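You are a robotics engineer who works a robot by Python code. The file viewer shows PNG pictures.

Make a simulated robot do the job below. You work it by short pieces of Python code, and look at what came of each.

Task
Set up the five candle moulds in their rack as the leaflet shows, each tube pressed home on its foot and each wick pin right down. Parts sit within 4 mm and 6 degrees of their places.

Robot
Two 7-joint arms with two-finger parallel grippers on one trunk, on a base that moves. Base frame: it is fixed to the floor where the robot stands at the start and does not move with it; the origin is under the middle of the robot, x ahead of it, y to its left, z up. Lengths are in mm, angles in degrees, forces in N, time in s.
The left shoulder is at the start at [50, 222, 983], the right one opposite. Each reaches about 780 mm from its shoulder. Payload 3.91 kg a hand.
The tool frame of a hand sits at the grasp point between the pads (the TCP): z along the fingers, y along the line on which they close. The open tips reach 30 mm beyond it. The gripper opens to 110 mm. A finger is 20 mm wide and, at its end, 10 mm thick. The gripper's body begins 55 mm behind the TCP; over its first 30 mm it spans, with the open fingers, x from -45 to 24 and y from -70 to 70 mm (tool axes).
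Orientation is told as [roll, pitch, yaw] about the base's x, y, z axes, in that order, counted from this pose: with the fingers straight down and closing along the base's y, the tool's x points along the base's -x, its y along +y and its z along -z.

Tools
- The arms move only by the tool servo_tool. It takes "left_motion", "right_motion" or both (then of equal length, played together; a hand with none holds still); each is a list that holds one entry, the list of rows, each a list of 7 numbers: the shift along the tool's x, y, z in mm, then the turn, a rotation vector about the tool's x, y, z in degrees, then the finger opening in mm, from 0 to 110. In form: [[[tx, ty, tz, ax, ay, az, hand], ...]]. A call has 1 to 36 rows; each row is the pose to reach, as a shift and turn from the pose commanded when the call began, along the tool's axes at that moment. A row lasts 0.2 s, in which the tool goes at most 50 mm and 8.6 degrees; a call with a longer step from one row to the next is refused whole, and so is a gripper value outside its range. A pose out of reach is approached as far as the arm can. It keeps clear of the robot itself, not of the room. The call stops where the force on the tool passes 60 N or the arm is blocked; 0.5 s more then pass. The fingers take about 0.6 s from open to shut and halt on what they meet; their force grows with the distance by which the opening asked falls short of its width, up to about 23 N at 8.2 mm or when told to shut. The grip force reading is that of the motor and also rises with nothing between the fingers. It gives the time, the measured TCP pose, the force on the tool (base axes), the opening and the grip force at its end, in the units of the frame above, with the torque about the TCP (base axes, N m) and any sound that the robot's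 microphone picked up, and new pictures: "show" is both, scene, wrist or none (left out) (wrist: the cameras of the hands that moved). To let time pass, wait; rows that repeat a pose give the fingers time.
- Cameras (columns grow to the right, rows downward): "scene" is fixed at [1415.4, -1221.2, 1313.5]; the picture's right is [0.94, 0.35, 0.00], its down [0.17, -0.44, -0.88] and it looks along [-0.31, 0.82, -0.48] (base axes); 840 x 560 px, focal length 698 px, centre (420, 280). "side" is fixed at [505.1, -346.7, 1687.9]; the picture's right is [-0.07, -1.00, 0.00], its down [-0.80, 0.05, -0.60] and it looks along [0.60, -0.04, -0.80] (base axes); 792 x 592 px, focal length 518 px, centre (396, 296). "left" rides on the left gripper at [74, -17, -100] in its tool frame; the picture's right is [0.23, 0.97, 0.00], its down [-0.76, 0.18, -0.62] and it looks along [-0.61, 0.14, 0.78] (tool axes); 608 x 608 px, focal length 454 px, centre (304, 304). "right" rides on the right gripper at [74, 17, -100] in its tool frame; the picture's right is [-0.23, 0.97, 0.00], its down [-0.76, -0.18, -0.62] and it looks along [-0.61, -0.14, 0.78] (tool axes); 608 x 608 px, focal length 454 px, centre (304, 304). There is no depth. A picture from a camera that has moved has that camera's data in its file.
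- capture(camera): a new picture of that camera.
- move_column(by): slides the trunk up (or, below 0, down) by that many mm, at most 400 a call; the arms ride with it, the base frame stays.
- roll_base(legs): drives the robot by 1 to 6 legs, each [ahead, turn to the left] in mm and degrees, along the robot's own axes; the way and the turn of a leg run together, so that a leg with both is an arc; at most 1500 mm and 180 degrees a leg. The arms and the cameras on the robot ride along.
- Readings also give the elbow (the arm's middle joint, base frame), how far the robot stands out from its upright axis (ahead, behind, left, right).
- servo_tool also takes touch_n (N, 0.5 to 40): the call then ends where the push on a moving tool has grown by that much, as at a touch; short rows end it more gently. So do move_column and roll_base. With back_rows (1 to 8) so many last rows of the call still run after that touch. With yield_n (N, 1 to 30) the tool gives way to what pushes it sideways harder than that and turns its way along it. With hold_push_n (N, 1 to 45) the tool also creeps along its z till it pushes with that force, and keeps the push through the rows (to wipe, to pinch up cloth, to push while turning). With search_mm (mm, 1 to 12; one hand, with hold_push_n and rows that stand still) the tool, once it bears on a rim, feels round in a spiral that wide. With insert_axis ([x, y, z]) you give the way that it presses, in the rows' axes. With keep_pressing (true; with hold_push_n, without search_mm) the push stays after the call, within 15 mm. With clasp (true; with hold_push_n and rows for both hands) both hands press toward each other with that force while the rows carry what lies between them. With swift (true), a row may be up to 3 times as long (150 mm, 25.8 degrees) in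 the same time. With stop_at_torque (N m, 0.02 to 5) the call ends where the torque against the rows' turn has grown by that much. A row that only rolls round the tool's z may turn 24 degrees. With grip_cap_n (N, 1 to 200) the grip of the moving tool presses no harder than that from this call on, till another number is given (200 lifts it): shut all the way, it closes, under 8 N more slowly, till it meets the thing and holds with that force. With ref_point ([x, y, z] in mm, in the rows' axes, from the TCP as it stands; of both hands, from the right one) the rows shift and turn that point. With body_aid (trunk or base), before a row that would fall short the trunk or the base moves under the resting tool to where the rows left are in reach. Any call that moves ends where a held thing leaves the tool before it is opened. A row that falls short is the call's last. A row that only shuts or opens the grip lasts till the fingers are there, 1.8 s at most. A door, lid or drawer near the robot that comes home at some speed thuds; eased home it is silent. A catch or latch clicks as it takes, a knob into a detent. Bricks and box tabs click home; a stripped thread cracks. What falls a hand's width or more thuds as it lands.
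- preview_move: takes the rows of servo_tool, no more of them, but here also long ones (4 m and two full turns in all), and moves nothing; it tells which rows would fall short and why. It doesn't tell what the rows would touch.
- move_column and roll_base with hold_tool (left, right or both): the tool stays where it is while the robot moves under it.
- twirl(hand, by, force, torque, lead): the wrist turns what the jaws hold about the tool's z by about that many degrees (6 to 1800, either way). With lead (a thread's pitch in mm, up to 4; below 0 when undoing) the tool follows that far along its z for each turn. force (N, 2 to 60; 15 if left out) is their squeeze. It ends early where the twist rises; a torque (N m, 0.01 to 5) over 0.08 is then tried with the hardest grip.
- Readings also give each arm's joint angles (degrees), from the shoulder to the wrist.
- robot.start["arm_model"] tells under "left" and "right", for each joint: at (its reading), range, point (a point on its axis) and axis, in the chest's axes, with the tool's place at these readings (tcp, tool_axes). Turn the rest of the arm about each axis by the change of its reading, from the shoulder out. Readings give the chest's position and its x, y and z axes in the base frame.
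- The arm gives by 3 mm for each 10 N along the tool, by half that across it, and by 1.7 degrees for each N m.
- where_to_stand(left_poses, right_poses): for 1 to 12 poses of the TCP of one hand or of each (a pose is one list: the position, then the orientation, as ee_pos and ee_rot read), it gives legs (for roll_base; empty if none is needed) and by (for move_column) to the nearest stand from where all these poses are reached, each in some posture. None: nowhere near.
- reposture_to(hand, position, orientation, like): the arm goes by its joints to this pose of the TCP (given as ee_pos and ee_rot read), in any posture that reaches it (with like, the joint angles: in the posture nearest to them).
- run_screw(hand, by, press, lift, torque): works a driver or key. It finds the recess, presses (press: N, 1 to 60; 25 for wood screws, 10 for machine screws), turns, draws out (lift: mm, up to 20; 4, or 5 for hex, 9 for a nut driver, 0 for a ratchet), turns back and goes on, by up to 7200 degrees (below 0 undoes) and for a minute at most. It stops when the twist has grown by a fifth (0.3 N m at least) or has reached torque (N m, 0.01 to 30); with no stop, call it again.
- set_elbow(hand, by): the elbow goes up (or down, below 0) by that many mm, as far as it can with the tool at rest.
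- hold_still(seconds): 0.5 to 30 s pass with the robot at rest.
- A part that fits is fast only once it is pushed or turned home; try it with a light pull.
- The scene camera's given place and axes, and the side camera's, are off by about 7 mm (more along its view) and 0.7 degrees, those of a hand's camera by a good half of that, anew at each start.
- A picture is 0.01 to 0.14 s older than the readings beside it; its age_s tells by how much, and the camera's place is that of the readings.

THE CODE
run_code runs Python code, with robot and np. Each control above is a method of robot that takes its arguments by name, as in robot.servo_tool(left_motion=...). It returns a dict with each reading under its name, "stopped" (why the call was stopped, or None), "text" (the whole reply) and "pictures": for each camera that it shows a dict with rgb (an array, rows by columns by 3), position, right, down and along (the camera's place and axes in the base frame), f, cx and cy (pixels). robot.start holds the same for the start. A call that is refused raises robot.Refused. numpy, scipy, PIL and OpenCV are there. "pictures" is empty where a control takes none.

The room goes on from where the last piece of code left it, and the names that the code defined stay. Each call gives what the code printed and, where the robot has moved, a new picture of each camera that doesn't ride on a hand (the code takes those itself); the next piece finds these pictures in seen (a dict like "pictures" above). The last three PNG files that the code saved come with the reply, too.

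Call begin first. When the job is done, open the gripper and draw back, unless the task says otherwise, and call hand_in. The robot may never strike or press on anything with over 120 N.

Request:
begin()

```text
The code runs in /workdir/runs/start0.
clock: 0.0
left_ee_pos: [374.9, 153.6, 932.2]
left_ee_rot: [0.0, 0.0, 0.1]
left_ft_force: [0.4, 0.1, -0.9]
left_wrist_torque: [-0.01, 0.01, 0.0]
left_width: 110.1
left_finger_force: 0.0
left_joint angles: [107.3, 43.5, -82.7, 112.4, -70.7, 102.5, -108.1]
left_elbow: [267.5, 412.9, 1053.4]
right_ee_pos: [452.9, -220.7, 1001.0]
right_ee_rot: [0.0, 0.1, -0.1]
right_ft_force: [-0.3, 0.1, 0.4]
right_wrist_torque: [-0.02, 0.01, -0.02]
right_width: 109.9
right_finger_force: 0.1
right_joint angles: [109.2, 41.8, -77.9, 86.8, -75.8, 115.2, -130.2]
right_elbow: [272.2, -405.6, 1065.9]
trunk travel left (down, up): [-225.0, 257.0]
robot x, y, heading: [0.5, -0.7, 0.1]
stands out: [500.0, 293.0, 475.0, 474.0]
chest position: [0.3, -0.5, 982.3]
chest axes: [[1.0, 0.0, 0.0], [0.0, 1.0, 0.0], [0.0, 0.0, 1.0]]
at 0 s; pictures: scene, side
```

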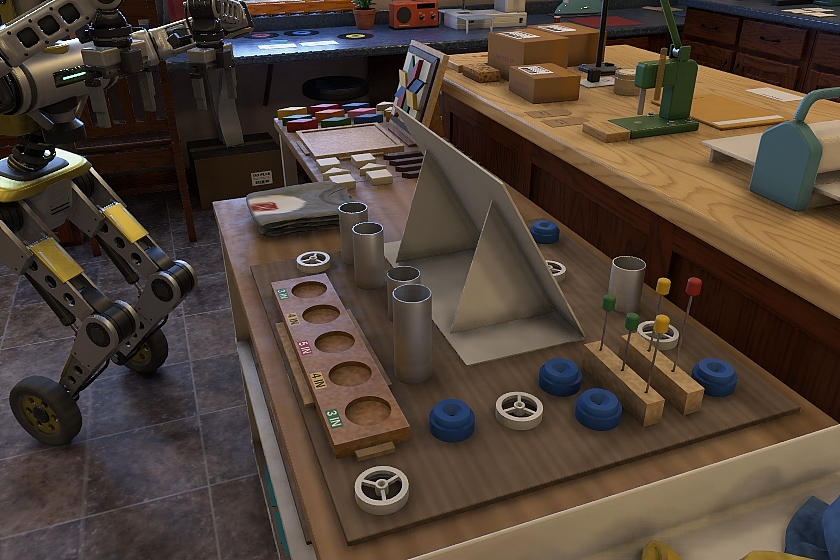

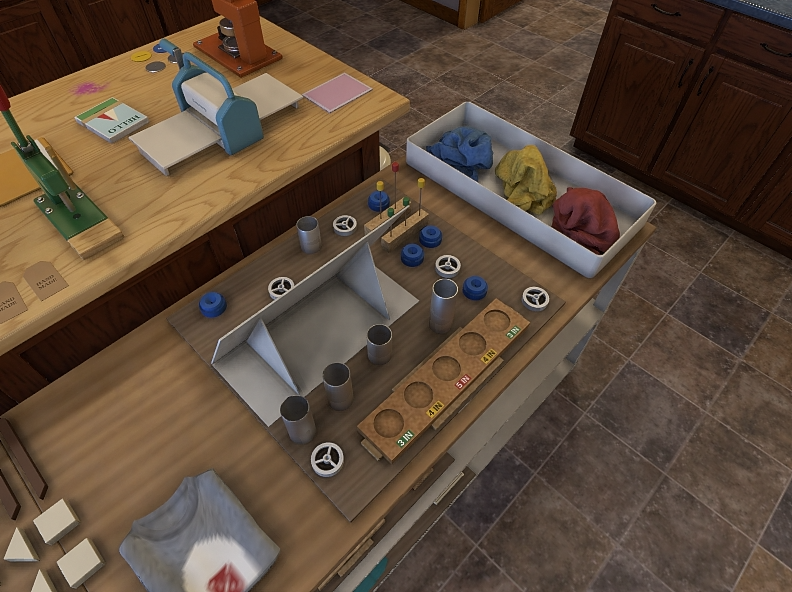

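```python
import numpy as np, cv2
from PIL import Image
print(robot.start.keys())
for k,v in robot.start.items():
    if k not in('pictures','text'): print(k,v)
for k,p in robot.start['pictures'].items():
    print(k,{a:b for a,b in p.items() if a!='rgb'})
def save(rgb,name,box=None,s=1):
    im=Image.fromarray(np.asarray(rgb).astype(np.uint8))
    if box: im=im.crop(box)
    if s!=1: im=im.resize((int(im.width*s),int(im.height*s)),Image.LANCZOS)
    im.save(name)
P=robot.start['pictures']
save(P['scene']['rgb'],'a.png',(230,90,830,560),2)
save(P['side']['rgb'],'b.png',(150,130,600,530),2.6)
```

```text
dict_keys(['stopped', 'text', 'clock', 'left_ee_pos', 'left_ee_rot', 'left_ft_force', 'left_wrist_torque', 'left_width', 'left_finger_force', 'left_joint angles', 'left_elbow', 'right_ee_pos', 'right_ee_rot', 'right_ft_force', 'right_wrist_torque', 'right_width', 'right_finger_force', 'right_joint angles', 'right_elbow', 'trunk travel left (down, up)', 'robot x, y, heading', 'stands out', 'chest position', 'chest axes', 'pictures', 'arm_model'])
stopped None
clock 0.0
left_ee_pos [374.9, 153.6, 932.2]
left_ee_rot [0.0, 0.0, 0.1]
left_ft_force [0.4, 0.1, -0.9]
left_wrist_torque [-0.01, 0.01, 0.0]
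left_width 110.1
left_finger_force 0.0
left_joint angles [107.3, 43.5, -82.7, 112.4, -70.7, 102.5, -108.1]
left_elbow [267.5, 412.9, 1053.4]
right_ee_pos [452.9, -220.7, 1001.0]
right_ee_rot [0.0, 0.1, -0.1]
right_ft_force [-0.3, 0.1, 0.4]
right_wrist_torque [-0.02, 0.01, -0.02]
right_width 109.9
right_finger_force 0.1
right_joint angles [109.2, 41.8, -77.9, 86.8, -75.8, 115.2, -130.2]
right_elbow [272.2, -405.6, 1065.9]
trunk travel left (down, up) [-225.0, 257.0]
robot x, y, heading [0.5, -0.7, 0.1]
stands out [500.0, 293.0, 475.0, 474.0]
chest position [0.3, -0.5, 982.3]
chest axes [[1.0, 0.0, 0.0], [0.0, 1.0, 0.0], [0.0, 0.0, 1.0]]
arm_model {'left': {'at': [107.31, 43.54, -82.74, 112.37, -70.71, 102.55, -108.12], 'range': [[-66.0, 170.0], [-23.0, 147.0], [-147.0, 147.0], [2.0, 144.0], [-164.0, 164.0], [-115.0, 115.0], [-172.0, 172.0]], 'point': [[50.0, 157.8, 0.0], [50.0, 222.2, 0.0], [111.8, 283.7, 19.3], [268.2, 412.9, 70.7], [313.8, 334.7, 97.2], [373.6, 153.1, 139.8], [373.6, 153.1, 84.8]], 'axis': [[0.0, -1.0, 0.0], [-0.2975, 0.0, 0.9547], [-0.692, -0.6889, -0.2157], [0.3782, -0.0916, -0.9212], [-0.3052, 0.9271, -0.2175], [0.9498, 0.3127, 0.0003], [-0.0004, 0.0002, 1.0]], 'slides': [False, False, False, False, False, False, False], 'tcp': [373.7, 153.1, -50.2], 'tool_axes': [[-1.0, -0.0018, -0.0004], [-0.0018, 1.0, -0.0002], [0.0004, -0.0002, -1.0]]}, 'right': {'at': [109.23, 41.84, -77.9, 86.83, -75.79, 115.16, -130.19], 'range': [[-66.0, 170.0], [-23.0, 147.0], [-147.0, 147.0], [2.0, 144.0], [-164.0, 164.0], [-115.0, 115.0], [-172.0, 172.0]], 'point': [[50.0, -157.8, 0.0], [50.0, -222.2, 0.0], [112.8, -281.8, 21.9], [270.3, -406.2, 81.3], [337.6, -356.7, 125.0], [452.2, -221.5, 208.3], [452.2, -221.5, 153.3]], 'axis': [[0.0, -1.0, 0.0], [0.3294, 0.0, -0.9442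], [0.7034, -0.6671, 0.2454], [-0.4541, -0.1562, 0.8772], [0.5849, 0.6904, 0.4257], [-0.763, 0.6464, 0.0], [0.0003, 0.0004, -1.0]], 'slides': [False, False, False, False, False, False, False], 'tcp': [452.2, -221.4, 18.3], 'tool_axes': [[-1.0, 0.0015, -0.0003], [0.0015, 1.0, 0.0004], [0.0003, 0.0004, -1.0]]}}
scene {'position': array([ 1415.4, -1221.2,  1313.5]), 'right': array([0.9351, 0.3543, 0.    ]), 'down': array([ 0.1685, -0.4448, -0.8796]), 'along': array([-0.3116,  0.8225, -0.4757]), 'f': 697.5, 'cx': 420.0, 'cy': 280.0, 'age_s': 0.038}
right {'position': array([ 378.6, -203.5, 1102.5]), 'right': array([0.2286, 0.9735, 0.001 ]), 'down': array([ 0.7606, -0.1792,  0.624 ]), 'along': array([ 0.6077, -0.1419, -0.7814]), 'f': 453.9, 'cx': 304.0, 'cy': 304.0, 'age_s': 0.017}
left {'position': array([ 299.5,  136.9, 1034.6]), 'right': array([-0.2298,  0.9732,  0.001 ]), 'down': array([0.7607, 0.179 , 0.6239]), 'along': array([ 0.6069,  0.1442, -0.7815]), 'f': 453.9, 'cx': 304.0, 'cy': 304.0, 'age_s': 0.041}
side {'position': array([ 505.1, -346.7, 1687.9]), 'right': array([-0.0676, -0.9977,  0.    ]), 'down': array([-0.7983,  0.0541, -0.5998]), 'along': array([ 0.5985, -0.0405, -0.8001]), 'f': 517.6, 'cx': 396.0, 'cy': 296.0, 'age_s': 0.083}
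at 0 s; pictures: a.png, b.png
```

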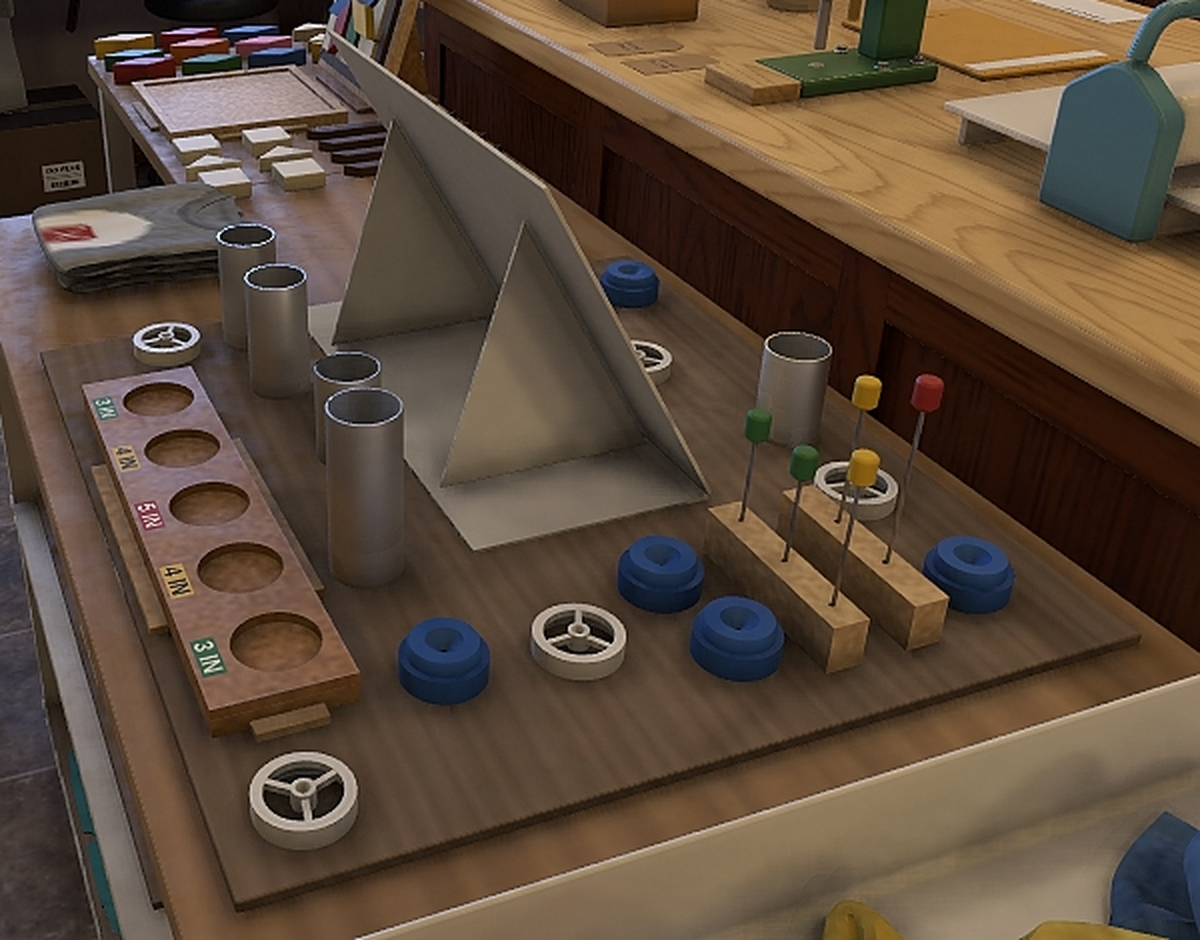

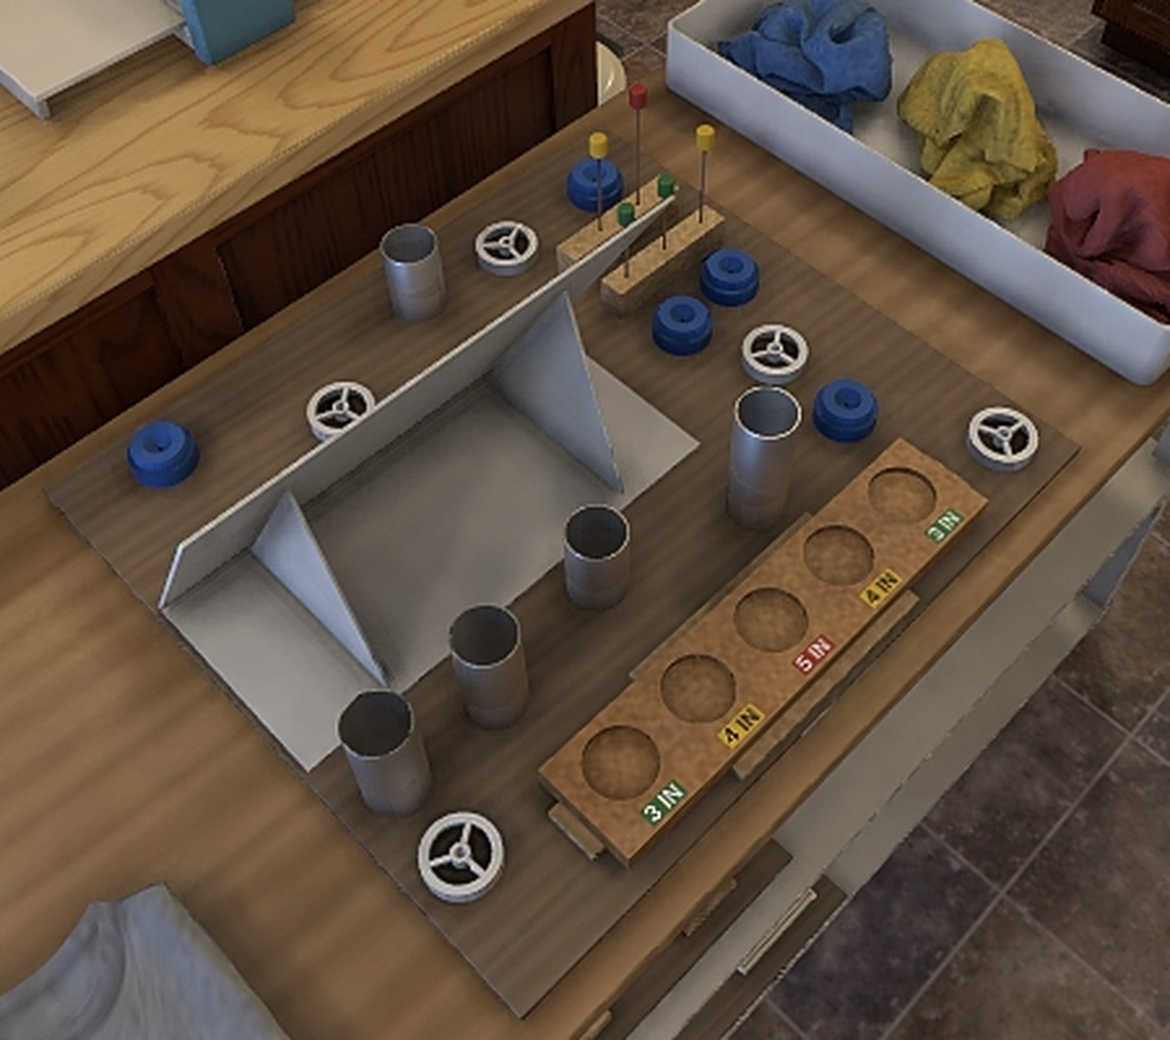

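```python
def ray(p,u,v):
    d=np.array(p['along'])+np.array(p['right'])*(u-p['cx'])/p['f']+np.array(p['down'])*(v-p['cy'])/p['f']
    return np.array(p['position'],float),d/np.linalg.norm(d)
def tri(obs):
    A=np.zeros((3,3));b=np.zeros(3);R=[]
    for p,u,v in obs:
        o,d=ray(p,u,v);M=np.eye(3)-np.outer(d,d);A+=M;b+=M@o;R.append((o,M))
    x=np.linalg.solve(A,b)
    return x,[round(float(np.linalg.norm(M@(x-o))),1) for o,M in R]
def onz(p,u,v,z):
    o,d=ray(p,u,v);return o+d*(z-o[2])/d[2]
def proj(p,X):
    r=np.asarray(X,float)-p['position'];z=r@p['along']
    return np.stack([p['cx']+p['f']*(r@p['right'])/z,p['cy']+p['f']*(r@p['down'])/z],-1)
np.set_printoptions(precision=1,suppress=True,linewidth=150)
S,D=P['scene'],P['side']
def A_(u,v):return(S,230+u/2,90+v/2)
def B_(u,v):return(D,150+u/2.6,130+v/2.6)
pts={'h0':((158,399),(621,762)),'h1':((182,448),(698,688)),'h2':((209,503),(771,619)),'h3':((240,567),(838,555)),'h4':((276,641),(902,496)),
'mat_a':((40,352),(523,1015)),'mat_b':((238,905),(1078,447)),
't0':((246,235),(376,722)),'t1':((275,277),(485,634)),'t2':((347,367),(597,531)),'t3':((364,406),(767,411)),'t4':((797,347),(409,243)),
'sp0':((166,337),(460,852)),'sp1':((303,788),(1003,434)),'sp2':((578,630),(775,347)),'sp3':((856,482),(506,243)),
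'f0':((444,636),(847,399)),'f1':((660,553),(683,314)),'f2':((738,615),(731,266)),'f3':((970,555),(595,175)),'f4':((629,271),(161,443)),
'red':((928,390),(638,95)),'y1':((867,390),(598,144)),'y2':((863,466),(705,137)),'g1':((758,424),(626,213)),'g2':((804,461),(667,185)),
'easeltopR':((545,184),(676,197)),'easeltopL':((328,30),(180,545)),'easelbaseR':((476,549),(699,443))}
for k,(a,b) in pts.items(): print(k,*tri([A_(*a),B_(*b)]))
save(P['left']['rgb'],'a.png');save(P['right']['rgb'],'b.png')
```

```text
h0 [ 898.2 -360.6  762.3] [1.3, 1.3]
h1 [ 952.7 -422.   762.4] [1.5, 1.5]
h2 [1006.9 -483.9  763.2] [1.4, 1.4]
h3 [1061.1 -545.1  763. ] [1.5, 1.5]
h4 [1115.  -606.8  762.6] [1.0, 1.0]
mat_a [ 735.2 -285.5  739.1] [1.3, 1.3]
mat_b [1171.5 -777.6  737.5] [2.0, 2.0]
t0 [ 902.9 -196.4  843. ] [1.8, 1.8]
t1 [ 964.5 -269.8  843.3] [2.0, 2.0]
t2 [1061.1 -352.7  818.6] [1.7, 1.7]
t3 [1128.3 -488.1  869.7] [1.9, 1.9]
t4 [1377.5 -198.8  820. ] [2.1, 2.1]
sp0 [ 842.2 -244.3  754.2] [1.8, 1.8]
sp1 [1177.3 -707.9  755.7] [1.4, 1.4]
sp2 [1286.  -523.5  757.9] [1.8, 1.8]
sp3 [1436.4 -280.8  756.8] [0.9, 0.9]
f0 [1213.3 -575.4  770.8] [0.8, 0.8]
f1 [1320.5 -442.1  771.1] [1.1, 1.1]
f2 [1378.1 -491.9  771.3] [0.4, 0.4]
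f3 [1513.  -370.5  769.8] [0.2, 0.2]
f4 [1205.2   11.1  770. ] [1.6, 1.6]
red [1463.9 -410.4  906.3] [0.6, 0.6]
y1 [1430.4 -372.5  880.5] [0.9, 0.9]
y2 [1434.4 -468.8  879.7] [0.8, 0.8]
g1 [1368.  -393.7  854.2] [1.4, 1.4]
g2 [1400.8 -432.4  855. ] [1.1, 1.1]
easeltopR [1221.8 -421.8 1010. ] [0.3, 0.3]
easeltopL [ 946.3 -104.3 1006.2] [2.8, 2.8]
easelbaseR [1194.1 -445.5  744.6] [0.7, 0.7]
at 0 s; pictures: a.png, b.png
```

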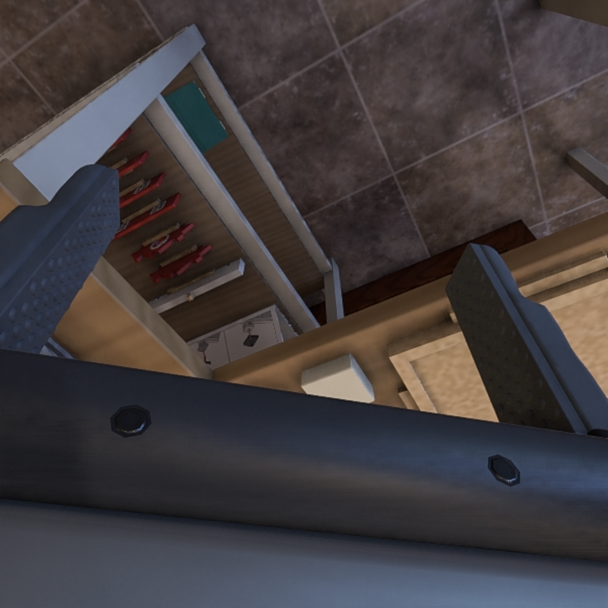

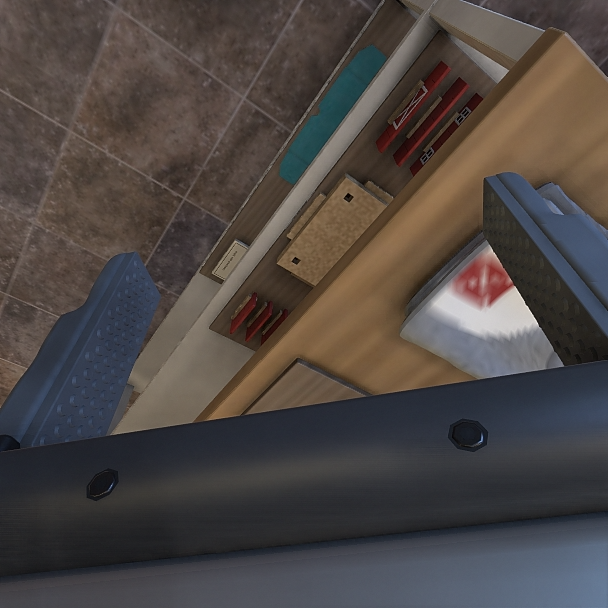

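```python
TH=np.radians(41.4);O=np.array([1006.9,-483.9,0.])
RT=np.array([[np.cos(TH),-np.sin(TH),0],[np.sin(TH),np.cos(TH),0],[0,0,1]])
def toT(X):return (np.asarray(X,float)-O)@RT
def toB(U):return np.asarray(U,float)@RT.T+O
for k,(a,b) in pts.items(): print(k,toT(tri([A_(*a),B_(*b)])[0]))
print('cabinet foot',[toT(onz(D,*q,0)) for q in [(570,137),(700,205),(790,250)]])
print('table corner', toT(onz(D,655,226,732)), toT(onz(S,213,202,732)), toT(onz(P['right'],553,28,732)))
print('floor',[toT(onz(D,*q,0)) for q in [(790,590),(400,590),(790,300),(585,358)]])
print('wheels',[ (onz(S,*q,0)) for q in [(50,444),(148,374)]])
print('bench',tri([(S,633,131),(D,97,240)]), toT(onz(D,409,100,900)),toT(onz(D,0,356,900)))
print('easel foot',toT(tri([A_(708,495),B_(600,340)])[0]),toT(onz(S,584,338,742)),toT(onz(D,211,364,742)))
save(P['scene']['rgb'],'a.png',(0,0,320,470),2.5)
save(P['side']['rgb'],'b.png',None,1.5)
```

```text
h0 [ -0.1 164.4 762.3]
h1 [  0.2  82.3 762.4]
h2 [  0.   -0.1 763.2]
h3 [  0.2 -81.8 763. ]
h4 [  -0.2 -163.7  762.6]
mat_a [-72.6 328.5 739.1]
mat_b [ -70.7 -329.2  737.5]
t0 [112.1 284.4 843. ]
t1 [109.7 188.6 843.3]
t2 [127.4  62.6 818.6]
t3 [ 88.3 -83.4 869.7]
t4 [466.5 -31.2 820. ]
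sp0 [ 35.  288.6 754.2]
sp1 [ -20.3 -280.7  755.7]
sp2 [ 183.2 -214.3  757.9]
sp3 [ 456.5 -131.7  756.8]
f0 [  94.3 -205.2  770.8]
f1 [ 262.9 -176.   771.1]
f2 [ 273.2 -251.5  771.3]
f3 [ 454.6 -249.6  769.8]
f4 [476.1 240.1 770. ]
red [ 391.4 -247.1  906.3]
y1 [ 391.4 -196.5  880.5]
y2 [ 330.7 -271.3  879.7]
g1 [ 330.5 -171.2  854.2]
g2 [ 329.5 -221.8  855. ]
easeltopR [ 202.3  -95.5 1010. ]
easeltopL [ 205.6  324.8 1006.2]
easelbaseR [165.8 -95.1 744.6]
cabinet foot [array([  690.8, -1860.3,     0. ]), array([  -33.3, -1847.9,     0. ]), array([ -440.8, -1853.3,     0. ])]
table corner [ -95.8 -702.2  732. ] [-102.2  683.1  732. ] [-115.2  688.7  732. ]
floor [array([-934.5, -510.6,    0. ]), array([-142.4,  273.9,    0. ]), array([ -543.7, -1573.4,    -0. ]), array([-101.2, -755.8,    0. ])]
wheels [array([ -62.7, -201.3,    0. ]), array([-29.2, 158.9,   0. ])]
bench (array([1316.2,  243.9,  887.9]), [17.4, 17.4]) [ 563.5 -471.6  900. ] [530.2 596.1 900. ]
easel foot [ 323.  -117.6  756.2] [356.4 -91.1 742. ] [362.4 327.2 742. ]
at 0 s; pictures: a.png, b.png
```

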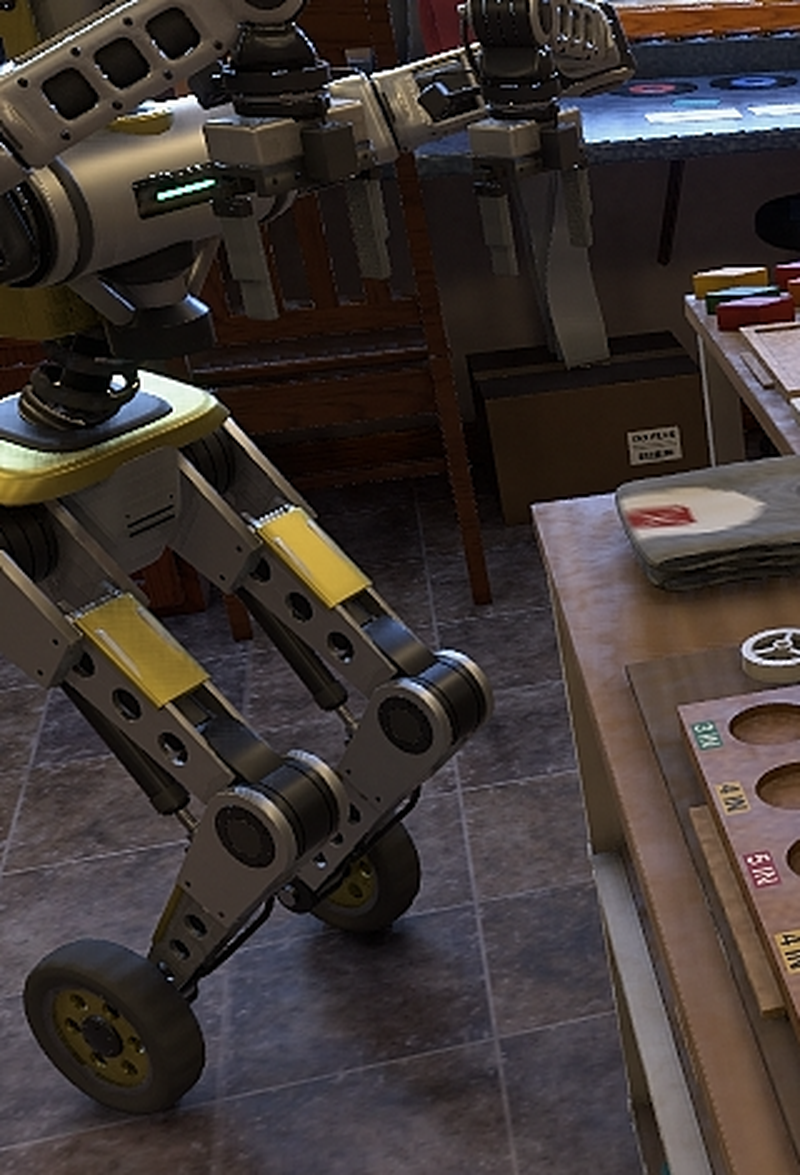

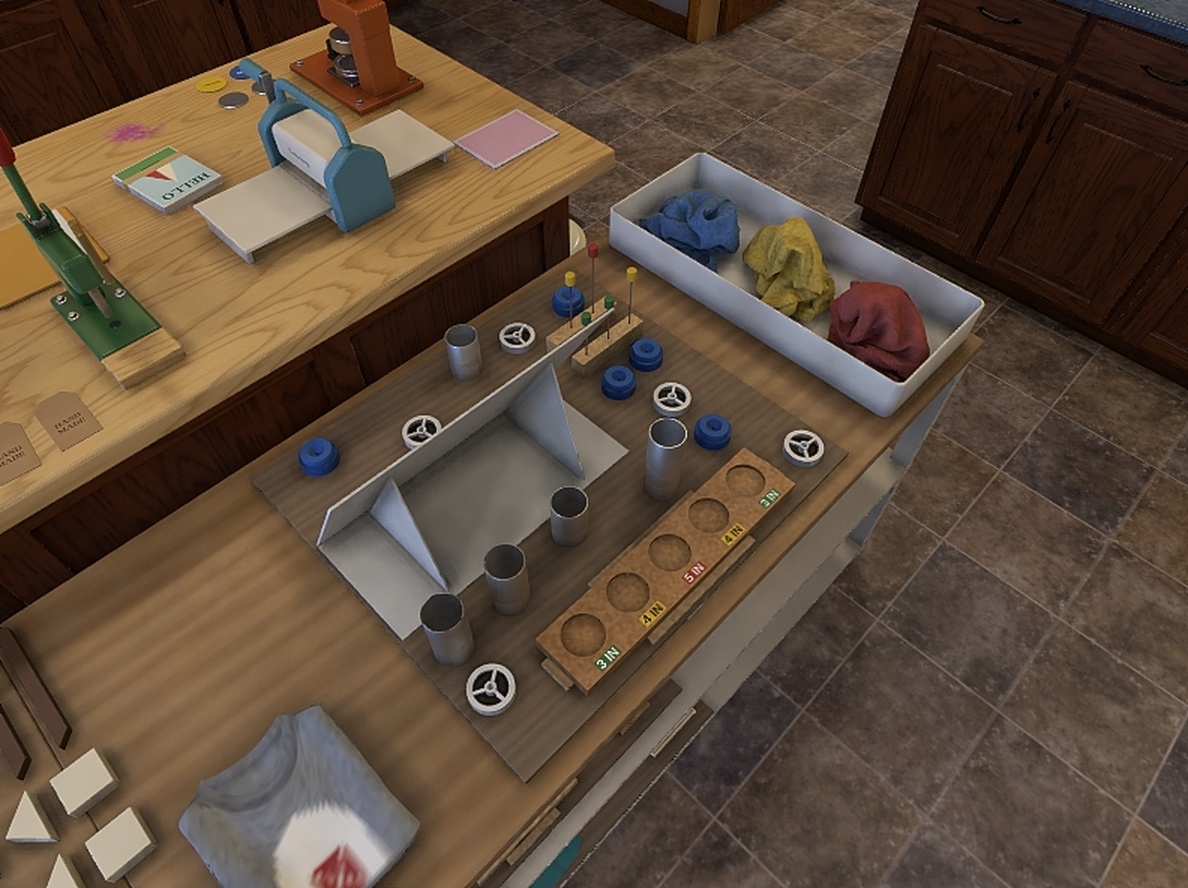

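```python
save(P['scene']['rgb'],'a.png',(520,40,840,240),4)
save(P['side']['rgb'],'b.png',(0,80,320,340),4)
```

```text
at 0 s; pictures: a.png, b.png
```

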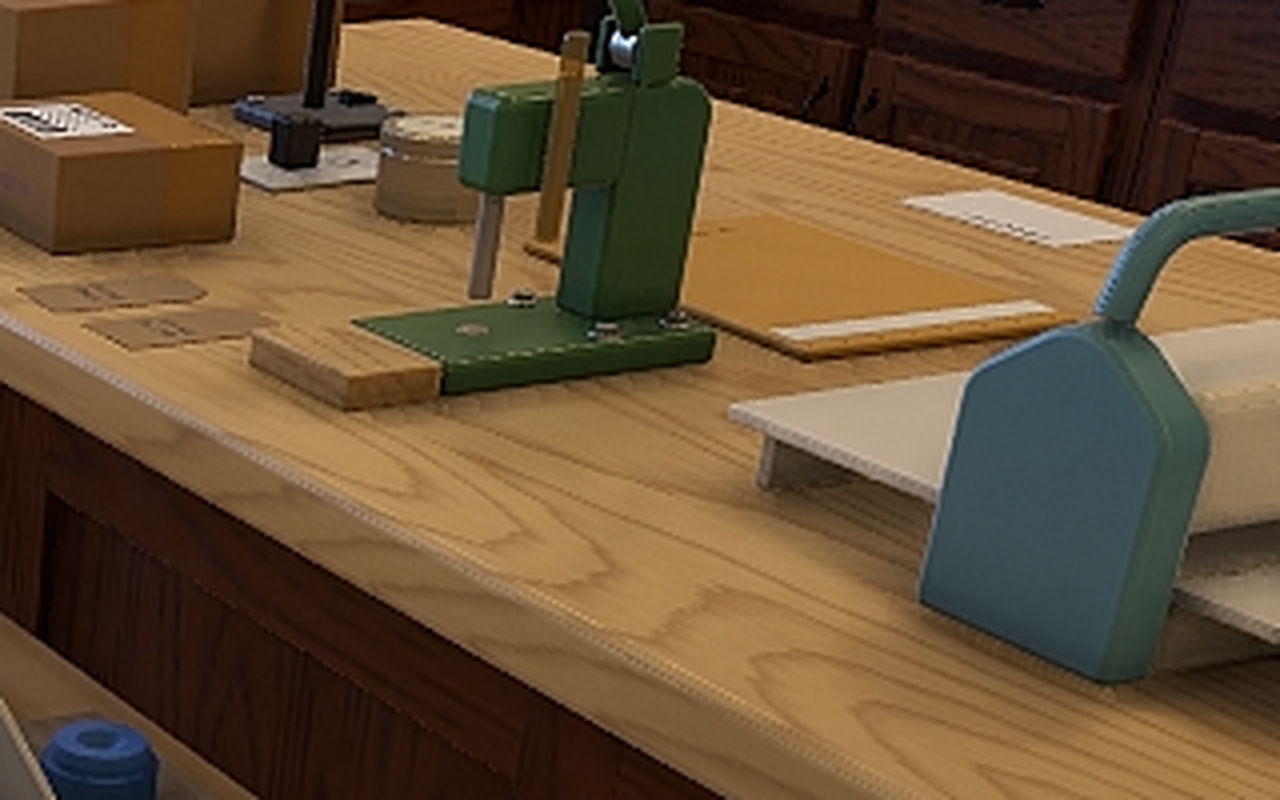

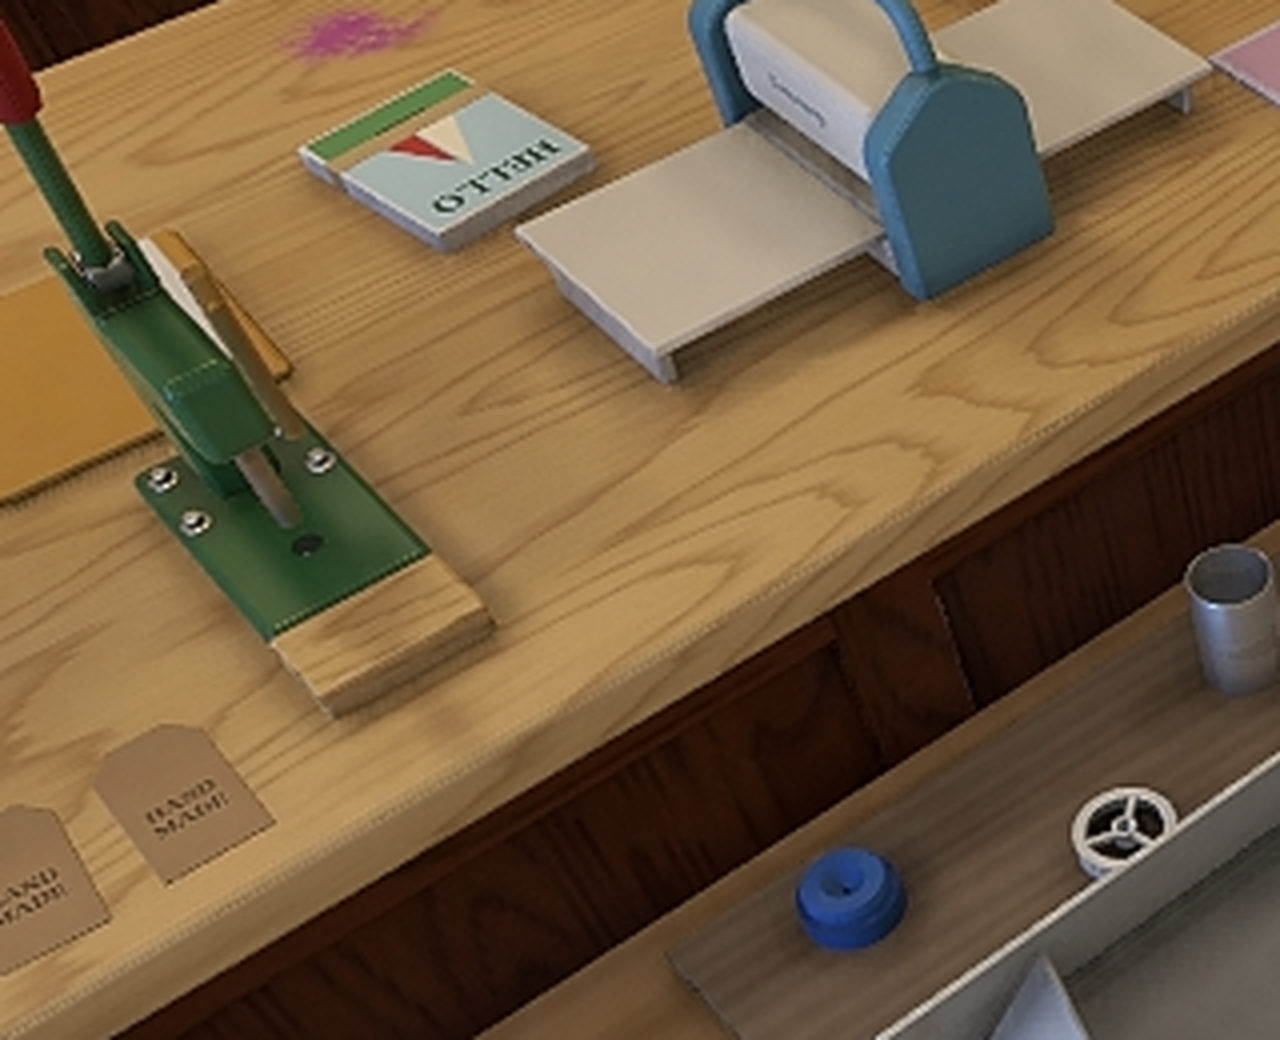

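```python
def A2(u,v):return(S,520+u/4,40+v/4)
def B2(u,v):return(D,u/4,80+v/4)
for a,b in [((133,349),(274,821)),((82,324),(166,883)),((345,409),(495,630)),((765,487),(670,383)),((1100,683),(1054,230))]:
    x,r=tri([A2(*a),B2(*b)]);print(toT(x),r)
zb=toT(tri([A2(133,349),B2(274,821)])[0])[2]
print('bench edge',[toT(onz(*B2(*q),zb)) for q in [(0,990),(1280,290)]],toT(onz(D,409,100,zb)))
print('table far edge',[toT(onz(*B2(*q),732)) for q in [(480,1035),(1180,585)]])
print('mat far', toT(onz(*B2(668,953),738)), toT(onz(*A_(1140,637),738)))
print('sp4',toT(onz(*B2(1124,827),756)))
print('knee',onz(S,186,275,400),onz(S,186,275,350))
from scipy.spatial.transform import Rotation as Rot
def pose(U,rpy):return list(map(float,toB(U)))+list(rpy)
for U in [(476,240,790),(466,-31,800),(455,-250,770),(0,0,800)]:
  for pit in (0,-30,-50):
    r=robot.where_to_stand(right_poses=[pose(U,(0,pit,41.4))])
    print(U,pit,r['text'][:300])
```

```text
[600.3 442.4 895.1] [2.2, 2.2]
[599.5 495.  895.2] [2.6, 2.6]
[639.7 305.4 897.4] [1.6, 1.6]
[752.5 138.2 895.9] [0.4, 0.4]
[ 704.3 -101.   900.4] [1.2, 1.2]
bench edge [array([597.1, 573.9, 895.1]), array([ 568.2, -166.3,  895.1])] [ 568.8 -477.3  895.1]
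table far edge [array([563.2, 430.3, 732. ]), array([560.5, -50.9, 732. ])]
mat far [533.6 330.8 738. ] [ 530.9 -327.9  738. ]
sp4 [410.9 104.2 756. ]
knee [196.1 154.4 400. ] [129.4 229.7 350. ]
(476, 240, 790) 0 legs: None
by: None
(476, 240, 790) -30 legs: None
by: None
(476, 240, 790) -50 legs: None
by: None
(466, -31, 800) 0 legs: None
by: None
(466, -31, 800) -30 legs: None
by: None
(466, -31, 800) -50 legs: [[0.0, -48.4], [903.1, 0.0], [0.0, 138.4]]
by: -100.0
(455, -250, 770) 0 legs: None
by: None
(455, -250, 770) -30 legs: None
by: None
(455, -250, 770) -50 legs: None
by: None
(0, 0, 800) 0 legs: [[0.0, -49.4], [691.5, 0.0], [0.0, 79.4]]
by: 0.0
(0, 0, 800) -30 legs: [[0.0, -50.2], [585.8, 0.0], [0.0, 65.2]]
by: 0.0
(0, 0, 800) -50 legs: [[0.0, -51.3], [480.2, 0.0], [0.0, 81.3]]
by: 0.0
at 0 s; pictures: scene, side
```

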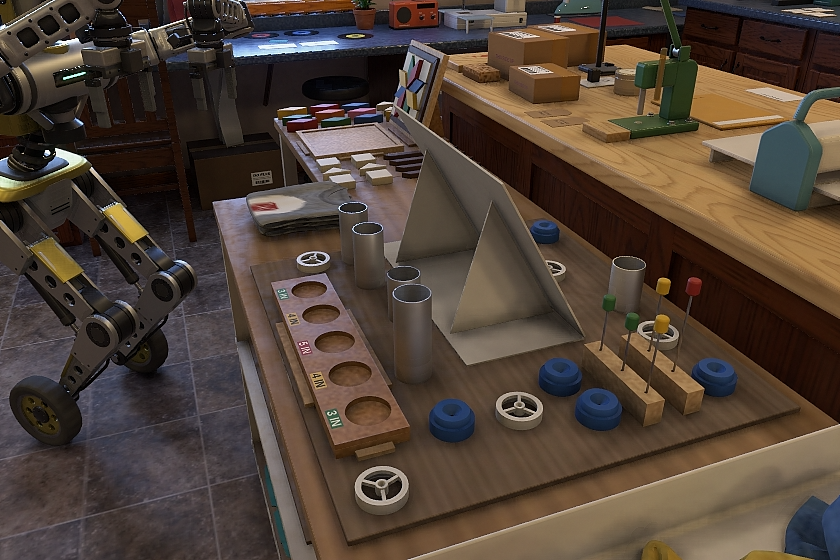

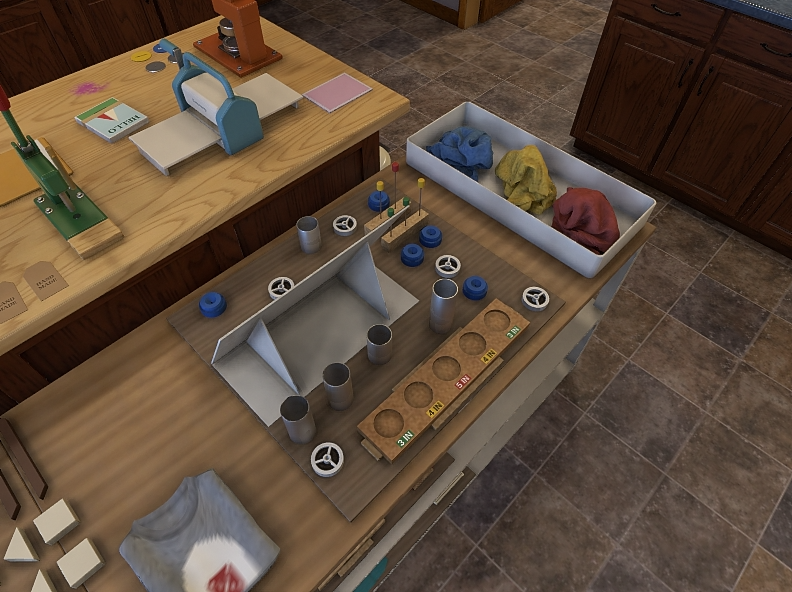

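```python
AM=robot.start['arm_model']
def fk(side,q):
    m=AM[side];R=np.eye(3);t=np.zeros(3);pts_=[];axs=[]
    for i in range(7):
        p=np.array(m['point'][i]);a=np.array(m['axis'][i]);a=a/np.linalg.norm(a)
        pts_.append(R@p+t);axs.append(R@a)
        Ri=Rot.from_rotvec(a*np.radians(q[i]-m['at'][i])).as_matrix()
        t=R@(p-Ri@p)+t;R=R@Ri
    return R@np.array(m['tcp'])+t,R@np.array(m['tool_axes']).T,np.array(pts_),np.array(axs)
for s in('left','right'):
    x,R,p,a=fk(s,[0]*7);print(s,x);print(R);print(p);print(a)
ST=dict(robot.start)
def upd(r):
    for k,v in r.items():
        if k not in('pictures',): ST[k]=v
    return r
r=upd(robot.move_column(by=200));print(r['text'])
p=robot.capture(camera='scene');print(p.keys(),p['text'])
save(p['pictures']['scene']['rgb'],'a.png',(0,0,320,470),2.5)
```

```text
left [  50.   222.2 -775.7]
[[-1.  0. -0.]
 [ 0.  1.  0.]
 [ 0.  0. -1.]]
[[  50.   157.8    0. ]
 [  50.   222.2    0. ]
 [  50.   222.2  -89.3]
 [  70.   222.2 -297.6]
 [  50.   222.2 -389.8]
 [  50.   222.2 -585.7]
 [  50.   222.2 -640.7]]
[[ 0. -1.  0.]
 [ 1.  0. -0.]
 [-0. -0.  1.]
 [-0. -1.  0.]
 [-0.  0.  1.]
 [-0. -1. -0.]
 [ 0. -0.  1.]]
right [  50.2 -222.2 -775.6]
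[[-1.  0.  0.]
 [ 0.  1. -0.]
 [-0. -0. -1.]]
[[  50.  -157.8    0. ]
 [  50.  -222.2    0. ]
 [  50.  -222.2  -89.3]
 [  70.  -222.3 -297.7]
 [  50.1 -222.3 -389.8]
 [  50.1 -222.2 -585.6]
 [  50.2 -222.2 -640.6]]
[[ 0. -1.  0.]
 [-1.  0. -0.]
 [ 0. -0. -1.]
 [-0. -1.  0.]
 [ 0.  0. -1.]
 [-0. -1. -0.]
 [ 0. -0. -1.]]
clock: 3.0
left_ee_pos: [373.6, 154.3, 1132.0]
left_ee_rot: [0.0, 0.0, 0.1]
left_ft_force: [0.5, 0.6, -0.1]
left_wrist_torque: [-0.06, -0.01, 0.02]
left_width: 110.1
left_finger_force: 0.1
left_joint angles: [106.9, 43.6, -82.6, 112.5, -71.0, 102.5, -108.0]
left_elbow: [266.9, 411.2, 1251.9]
right_ee_pos: [452.4, -221.9, 1200.3]
right_ee_rot: [0.0, 0.1, -0.1]
right_ft_force: [0.2, -0.7, 0.4]
right_wrist_torque: [-0.01, 0.01, 0.03]
right_width: 109.9
right_finger_force: 0.0
right_joint angles: [108.8, 42.0, -77.6, 87.0, -76.1, 115.2, -130.1]
right_elbow: [269.8, -406.6, 1262.5]
trunk travel left (down, up): [-425.0, 57.0]
robot x, y, heading: [0.5, -0.7, 0.1]
stands out: [500.0, 293.0, 475.0, 475.0]
chest position: [0.2, -0.1, 1184.1]
chest axes: [[1.0, 0.0, -0.0001], [0.0, 1.0, 0.0], [0.0001, 0.0, 1.0]]
dict_keys(['stopped', 'text', 'taken', 'pictures']) taken
at 3 s; pictures: scene, side, a.png
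```

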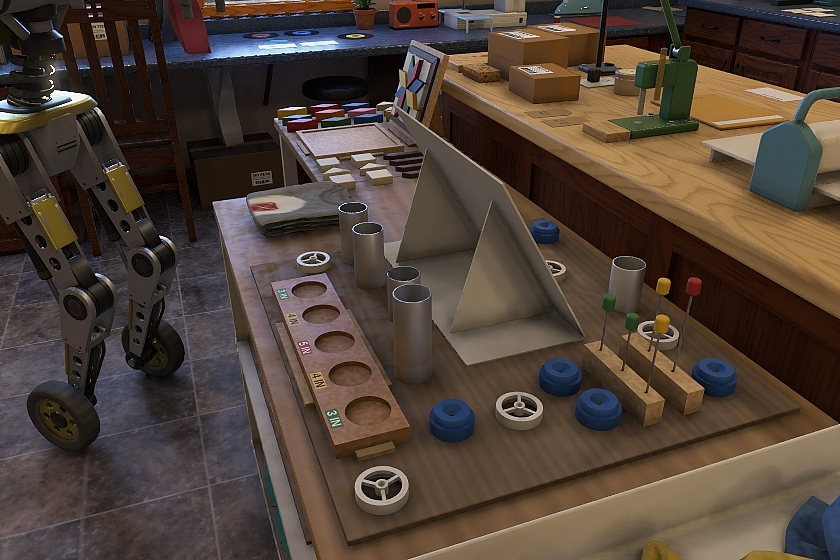

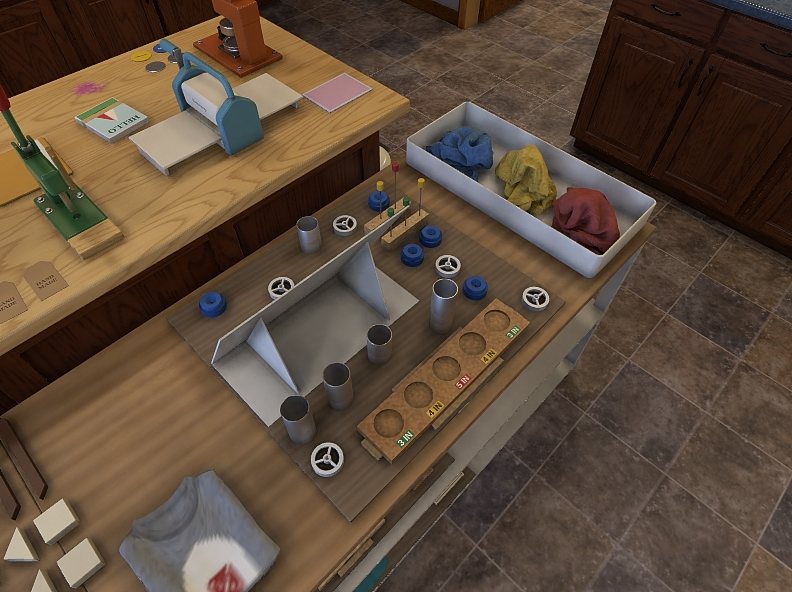

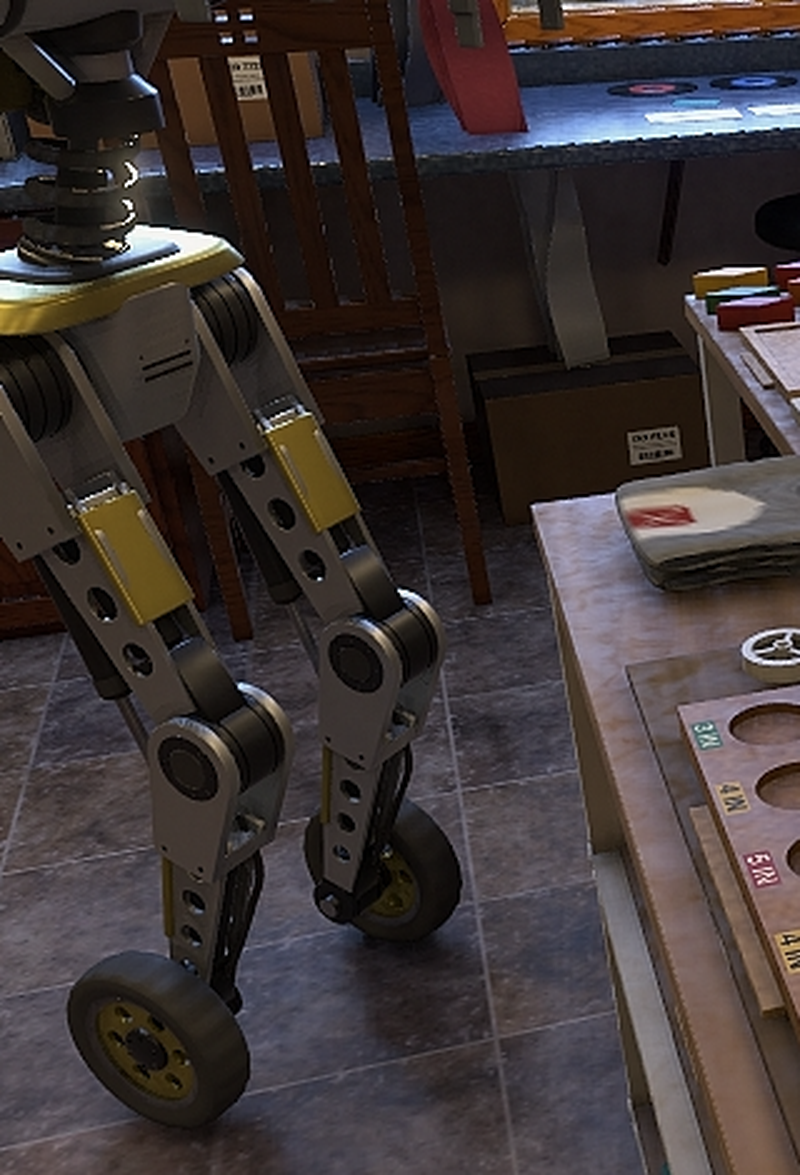

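```python
def rob():
    x,y,h=ST['robot x, y, heading'];U=toT([x,y,0]);return np.array([U[0],U[1],h-41.4])
r=upd(robot.roll_base(legs=[[0,-53],[880,0],[0,94.4]]));print(r['text']);print(rob())
```

```text
clock: 14.0
left_ee_pos: [699.6, -318.1, 1133.1]
left_ee_rot: [0.1, 0.0, 43.1]
left_ft_force: [-0.7, -0.9, 0.3]
left_wrist_torque: [-0.02, -0.01, 0.02]
left_width: 110.1
left_finger_force: 0.0
left_joint angles: [107.0, 43.6, -82.5, 112.5, -70.9, 102.6, -108.0]
left_elbow: [445.7, -198.4, 1254.1]
right_ee_pos: [1013.3, -537.2, 1201.4]
right_ee_rot: [0.1, 0.0, 42.9]
right_ft_force: [0.4, 0.0, 0.4]
right_wrist_torque: [-0.02, -0.02, 0.01]
right_width: 109.9
right_finger_force: 0.0
right_joint angles: [108.9, 41.8, -77.5, 86.9, -76.1, 115.3, -130.1]
right_elbow: [1005.4, -794.2, 1261.4]
trunk travel left (down, up): [-426.0, 56.0]
robot x, y, heading: [529.9, -681.1, 43.3]
stands out: [500.0, 293.0, 475.0, 475.0]
chest position: [531.7, -684.9, 1184.4]
chest axes: [[0.7311, 0.6823, 0.0], [-0.6823, 0.7311, 0.0001], [0.0001, -0.0001, 1.0]]
[-488.2  167.5    1.9]
at 14 s; pictures: scene, side
```

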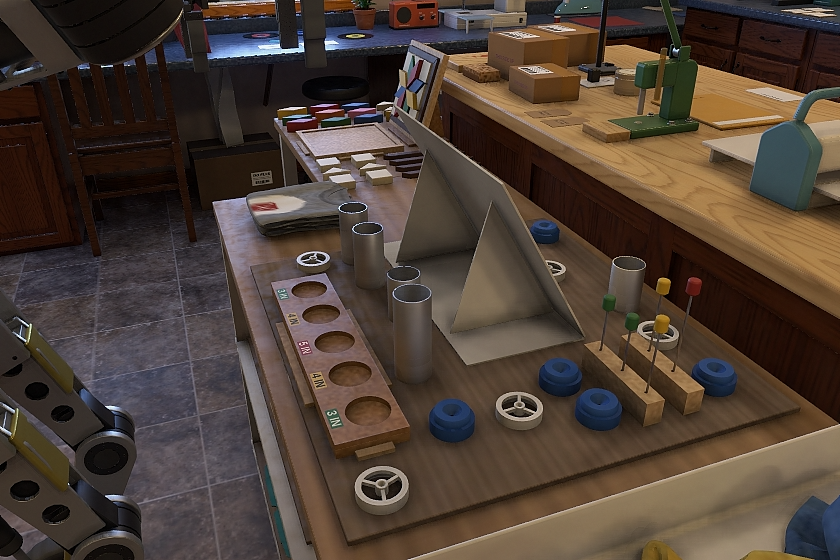

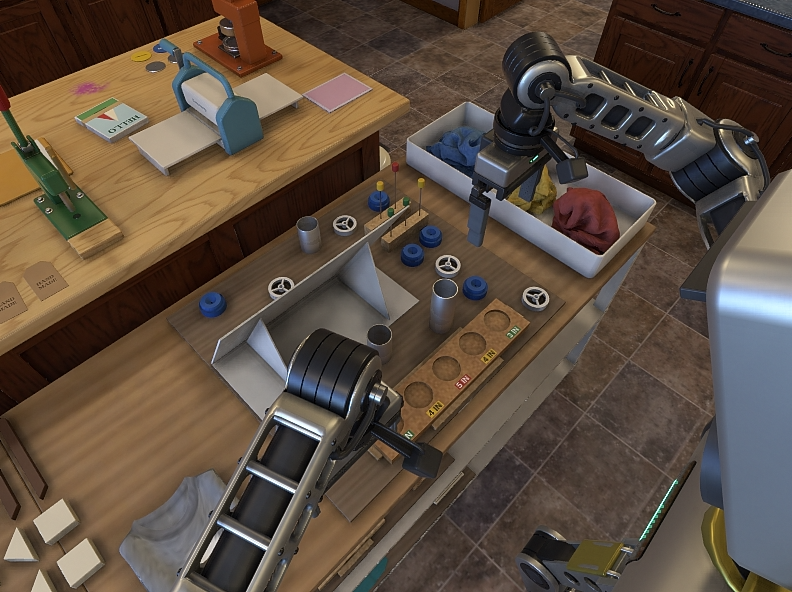

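```python
from scipy.optimize import least_squares
print('knee',toT(tri([(seen['scene'],110,455),(seen['side'],545,560)])[0]),tri([(seen['scene'],110,455),(seen['side'],545,560)])[1])
R0=np.diag([-1.,1,-1])
def Rrpy(rpy): return Rot.from_euler('xyz',rpy,degrees=True).as_matrix()@R0
def rpyR(R): return Rot.from_matrix(R@R0).as_euler('xyz',degrees=True)
def RZ(a): return Rot.from_euler('z',a,degrees=True).as_matrix()
def cur(side):  # measured pose in table frame
    return toT(ST[side+'_ee_pos']),RT.T@Rrpy(ST[side+'_ee_rot'])
def chest():
    return toT(ST['chest position']),RT.T@np.array(ST['chest axes']).T
def chest_at(u,v,h,z): return np.array([u,v,z],float),RZ(h)
def fkT(side,q,ch=None):
    c,Rc=ch or chest();x,R,p,a=fk(side,q);return Rc@x+c,Rc@R,p@Rc.T+c,a@Rc.T
for s in('left','right'):
    x,R,p,a=fkT(s,ST[s+'_joint angles']);print(s,x,cur(s)[0],np.degrees(Rot.from_matrix(R.T@cur(s)[1]).as_rotvec()))
RNG=np.array(AM['left']['range'])
def ik(side,X,R,q0,ch=None,iters=60,marg=2):
    ch=ch or chest();q=np.array(q0,float);lo=RNG[:,0]+marg;hi=RNG[:,1]-marg;q=np.clip(q,lo,hi)
    for it in range(iters):
        x,Rq,p,a=fkT(side,q,ch)
        e=np.r_[X-x,200*Rot.from_matrix(R@Rq.T).as_rotvec()]
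        if np.linalg.norm(e)<0.2:break
        J=np.vstack([np.cross(a,x-p).T,200*a.T])
        free=np.ones(7,bool)
        for _ in range(3):
            Jf=J*free
            dq=np.degrees(Jf.T@np.linalg.solve(Jf@Jf.T+(100+0.05*e@e)*np.eye(6),e))
            bad=((q+dq<lo)&(q<=lo+1e-6))|((q+dq>hi)&(q>=hi-1e-6))
            if not (bad&free).any():break
            free&=~bad
        q=np.clip(q+dq,lo,hi)
    return q,np.linalg.norm(e)
def cam(name):
    p=dict(robot.capture(camera=name)['pictures'][name])
    p['position']=toT(p['position'])
    for k in('right','down','along'):p[k]=RT.T@np.array(p[k])
    return p
pl,pr=cam('left'),cam('right')
save(pl['rgb'],'a.png',s=1.5);save(pr['rgb'],'b.png',s=1.5)
```

```text
knee [-346.6   95.5  576.6] [9.0, 9.0]
left [-120.3  327.2 1133.4] [-120.9  327.6 1133.1] [-0.1  0.1  0.1]
right [ -30.8  -45.  1202.2] [ -30.4  -44.2 1201.4] [-0.1  0.1  0. ]
at 14 s; pictures: a.png, b.png
```

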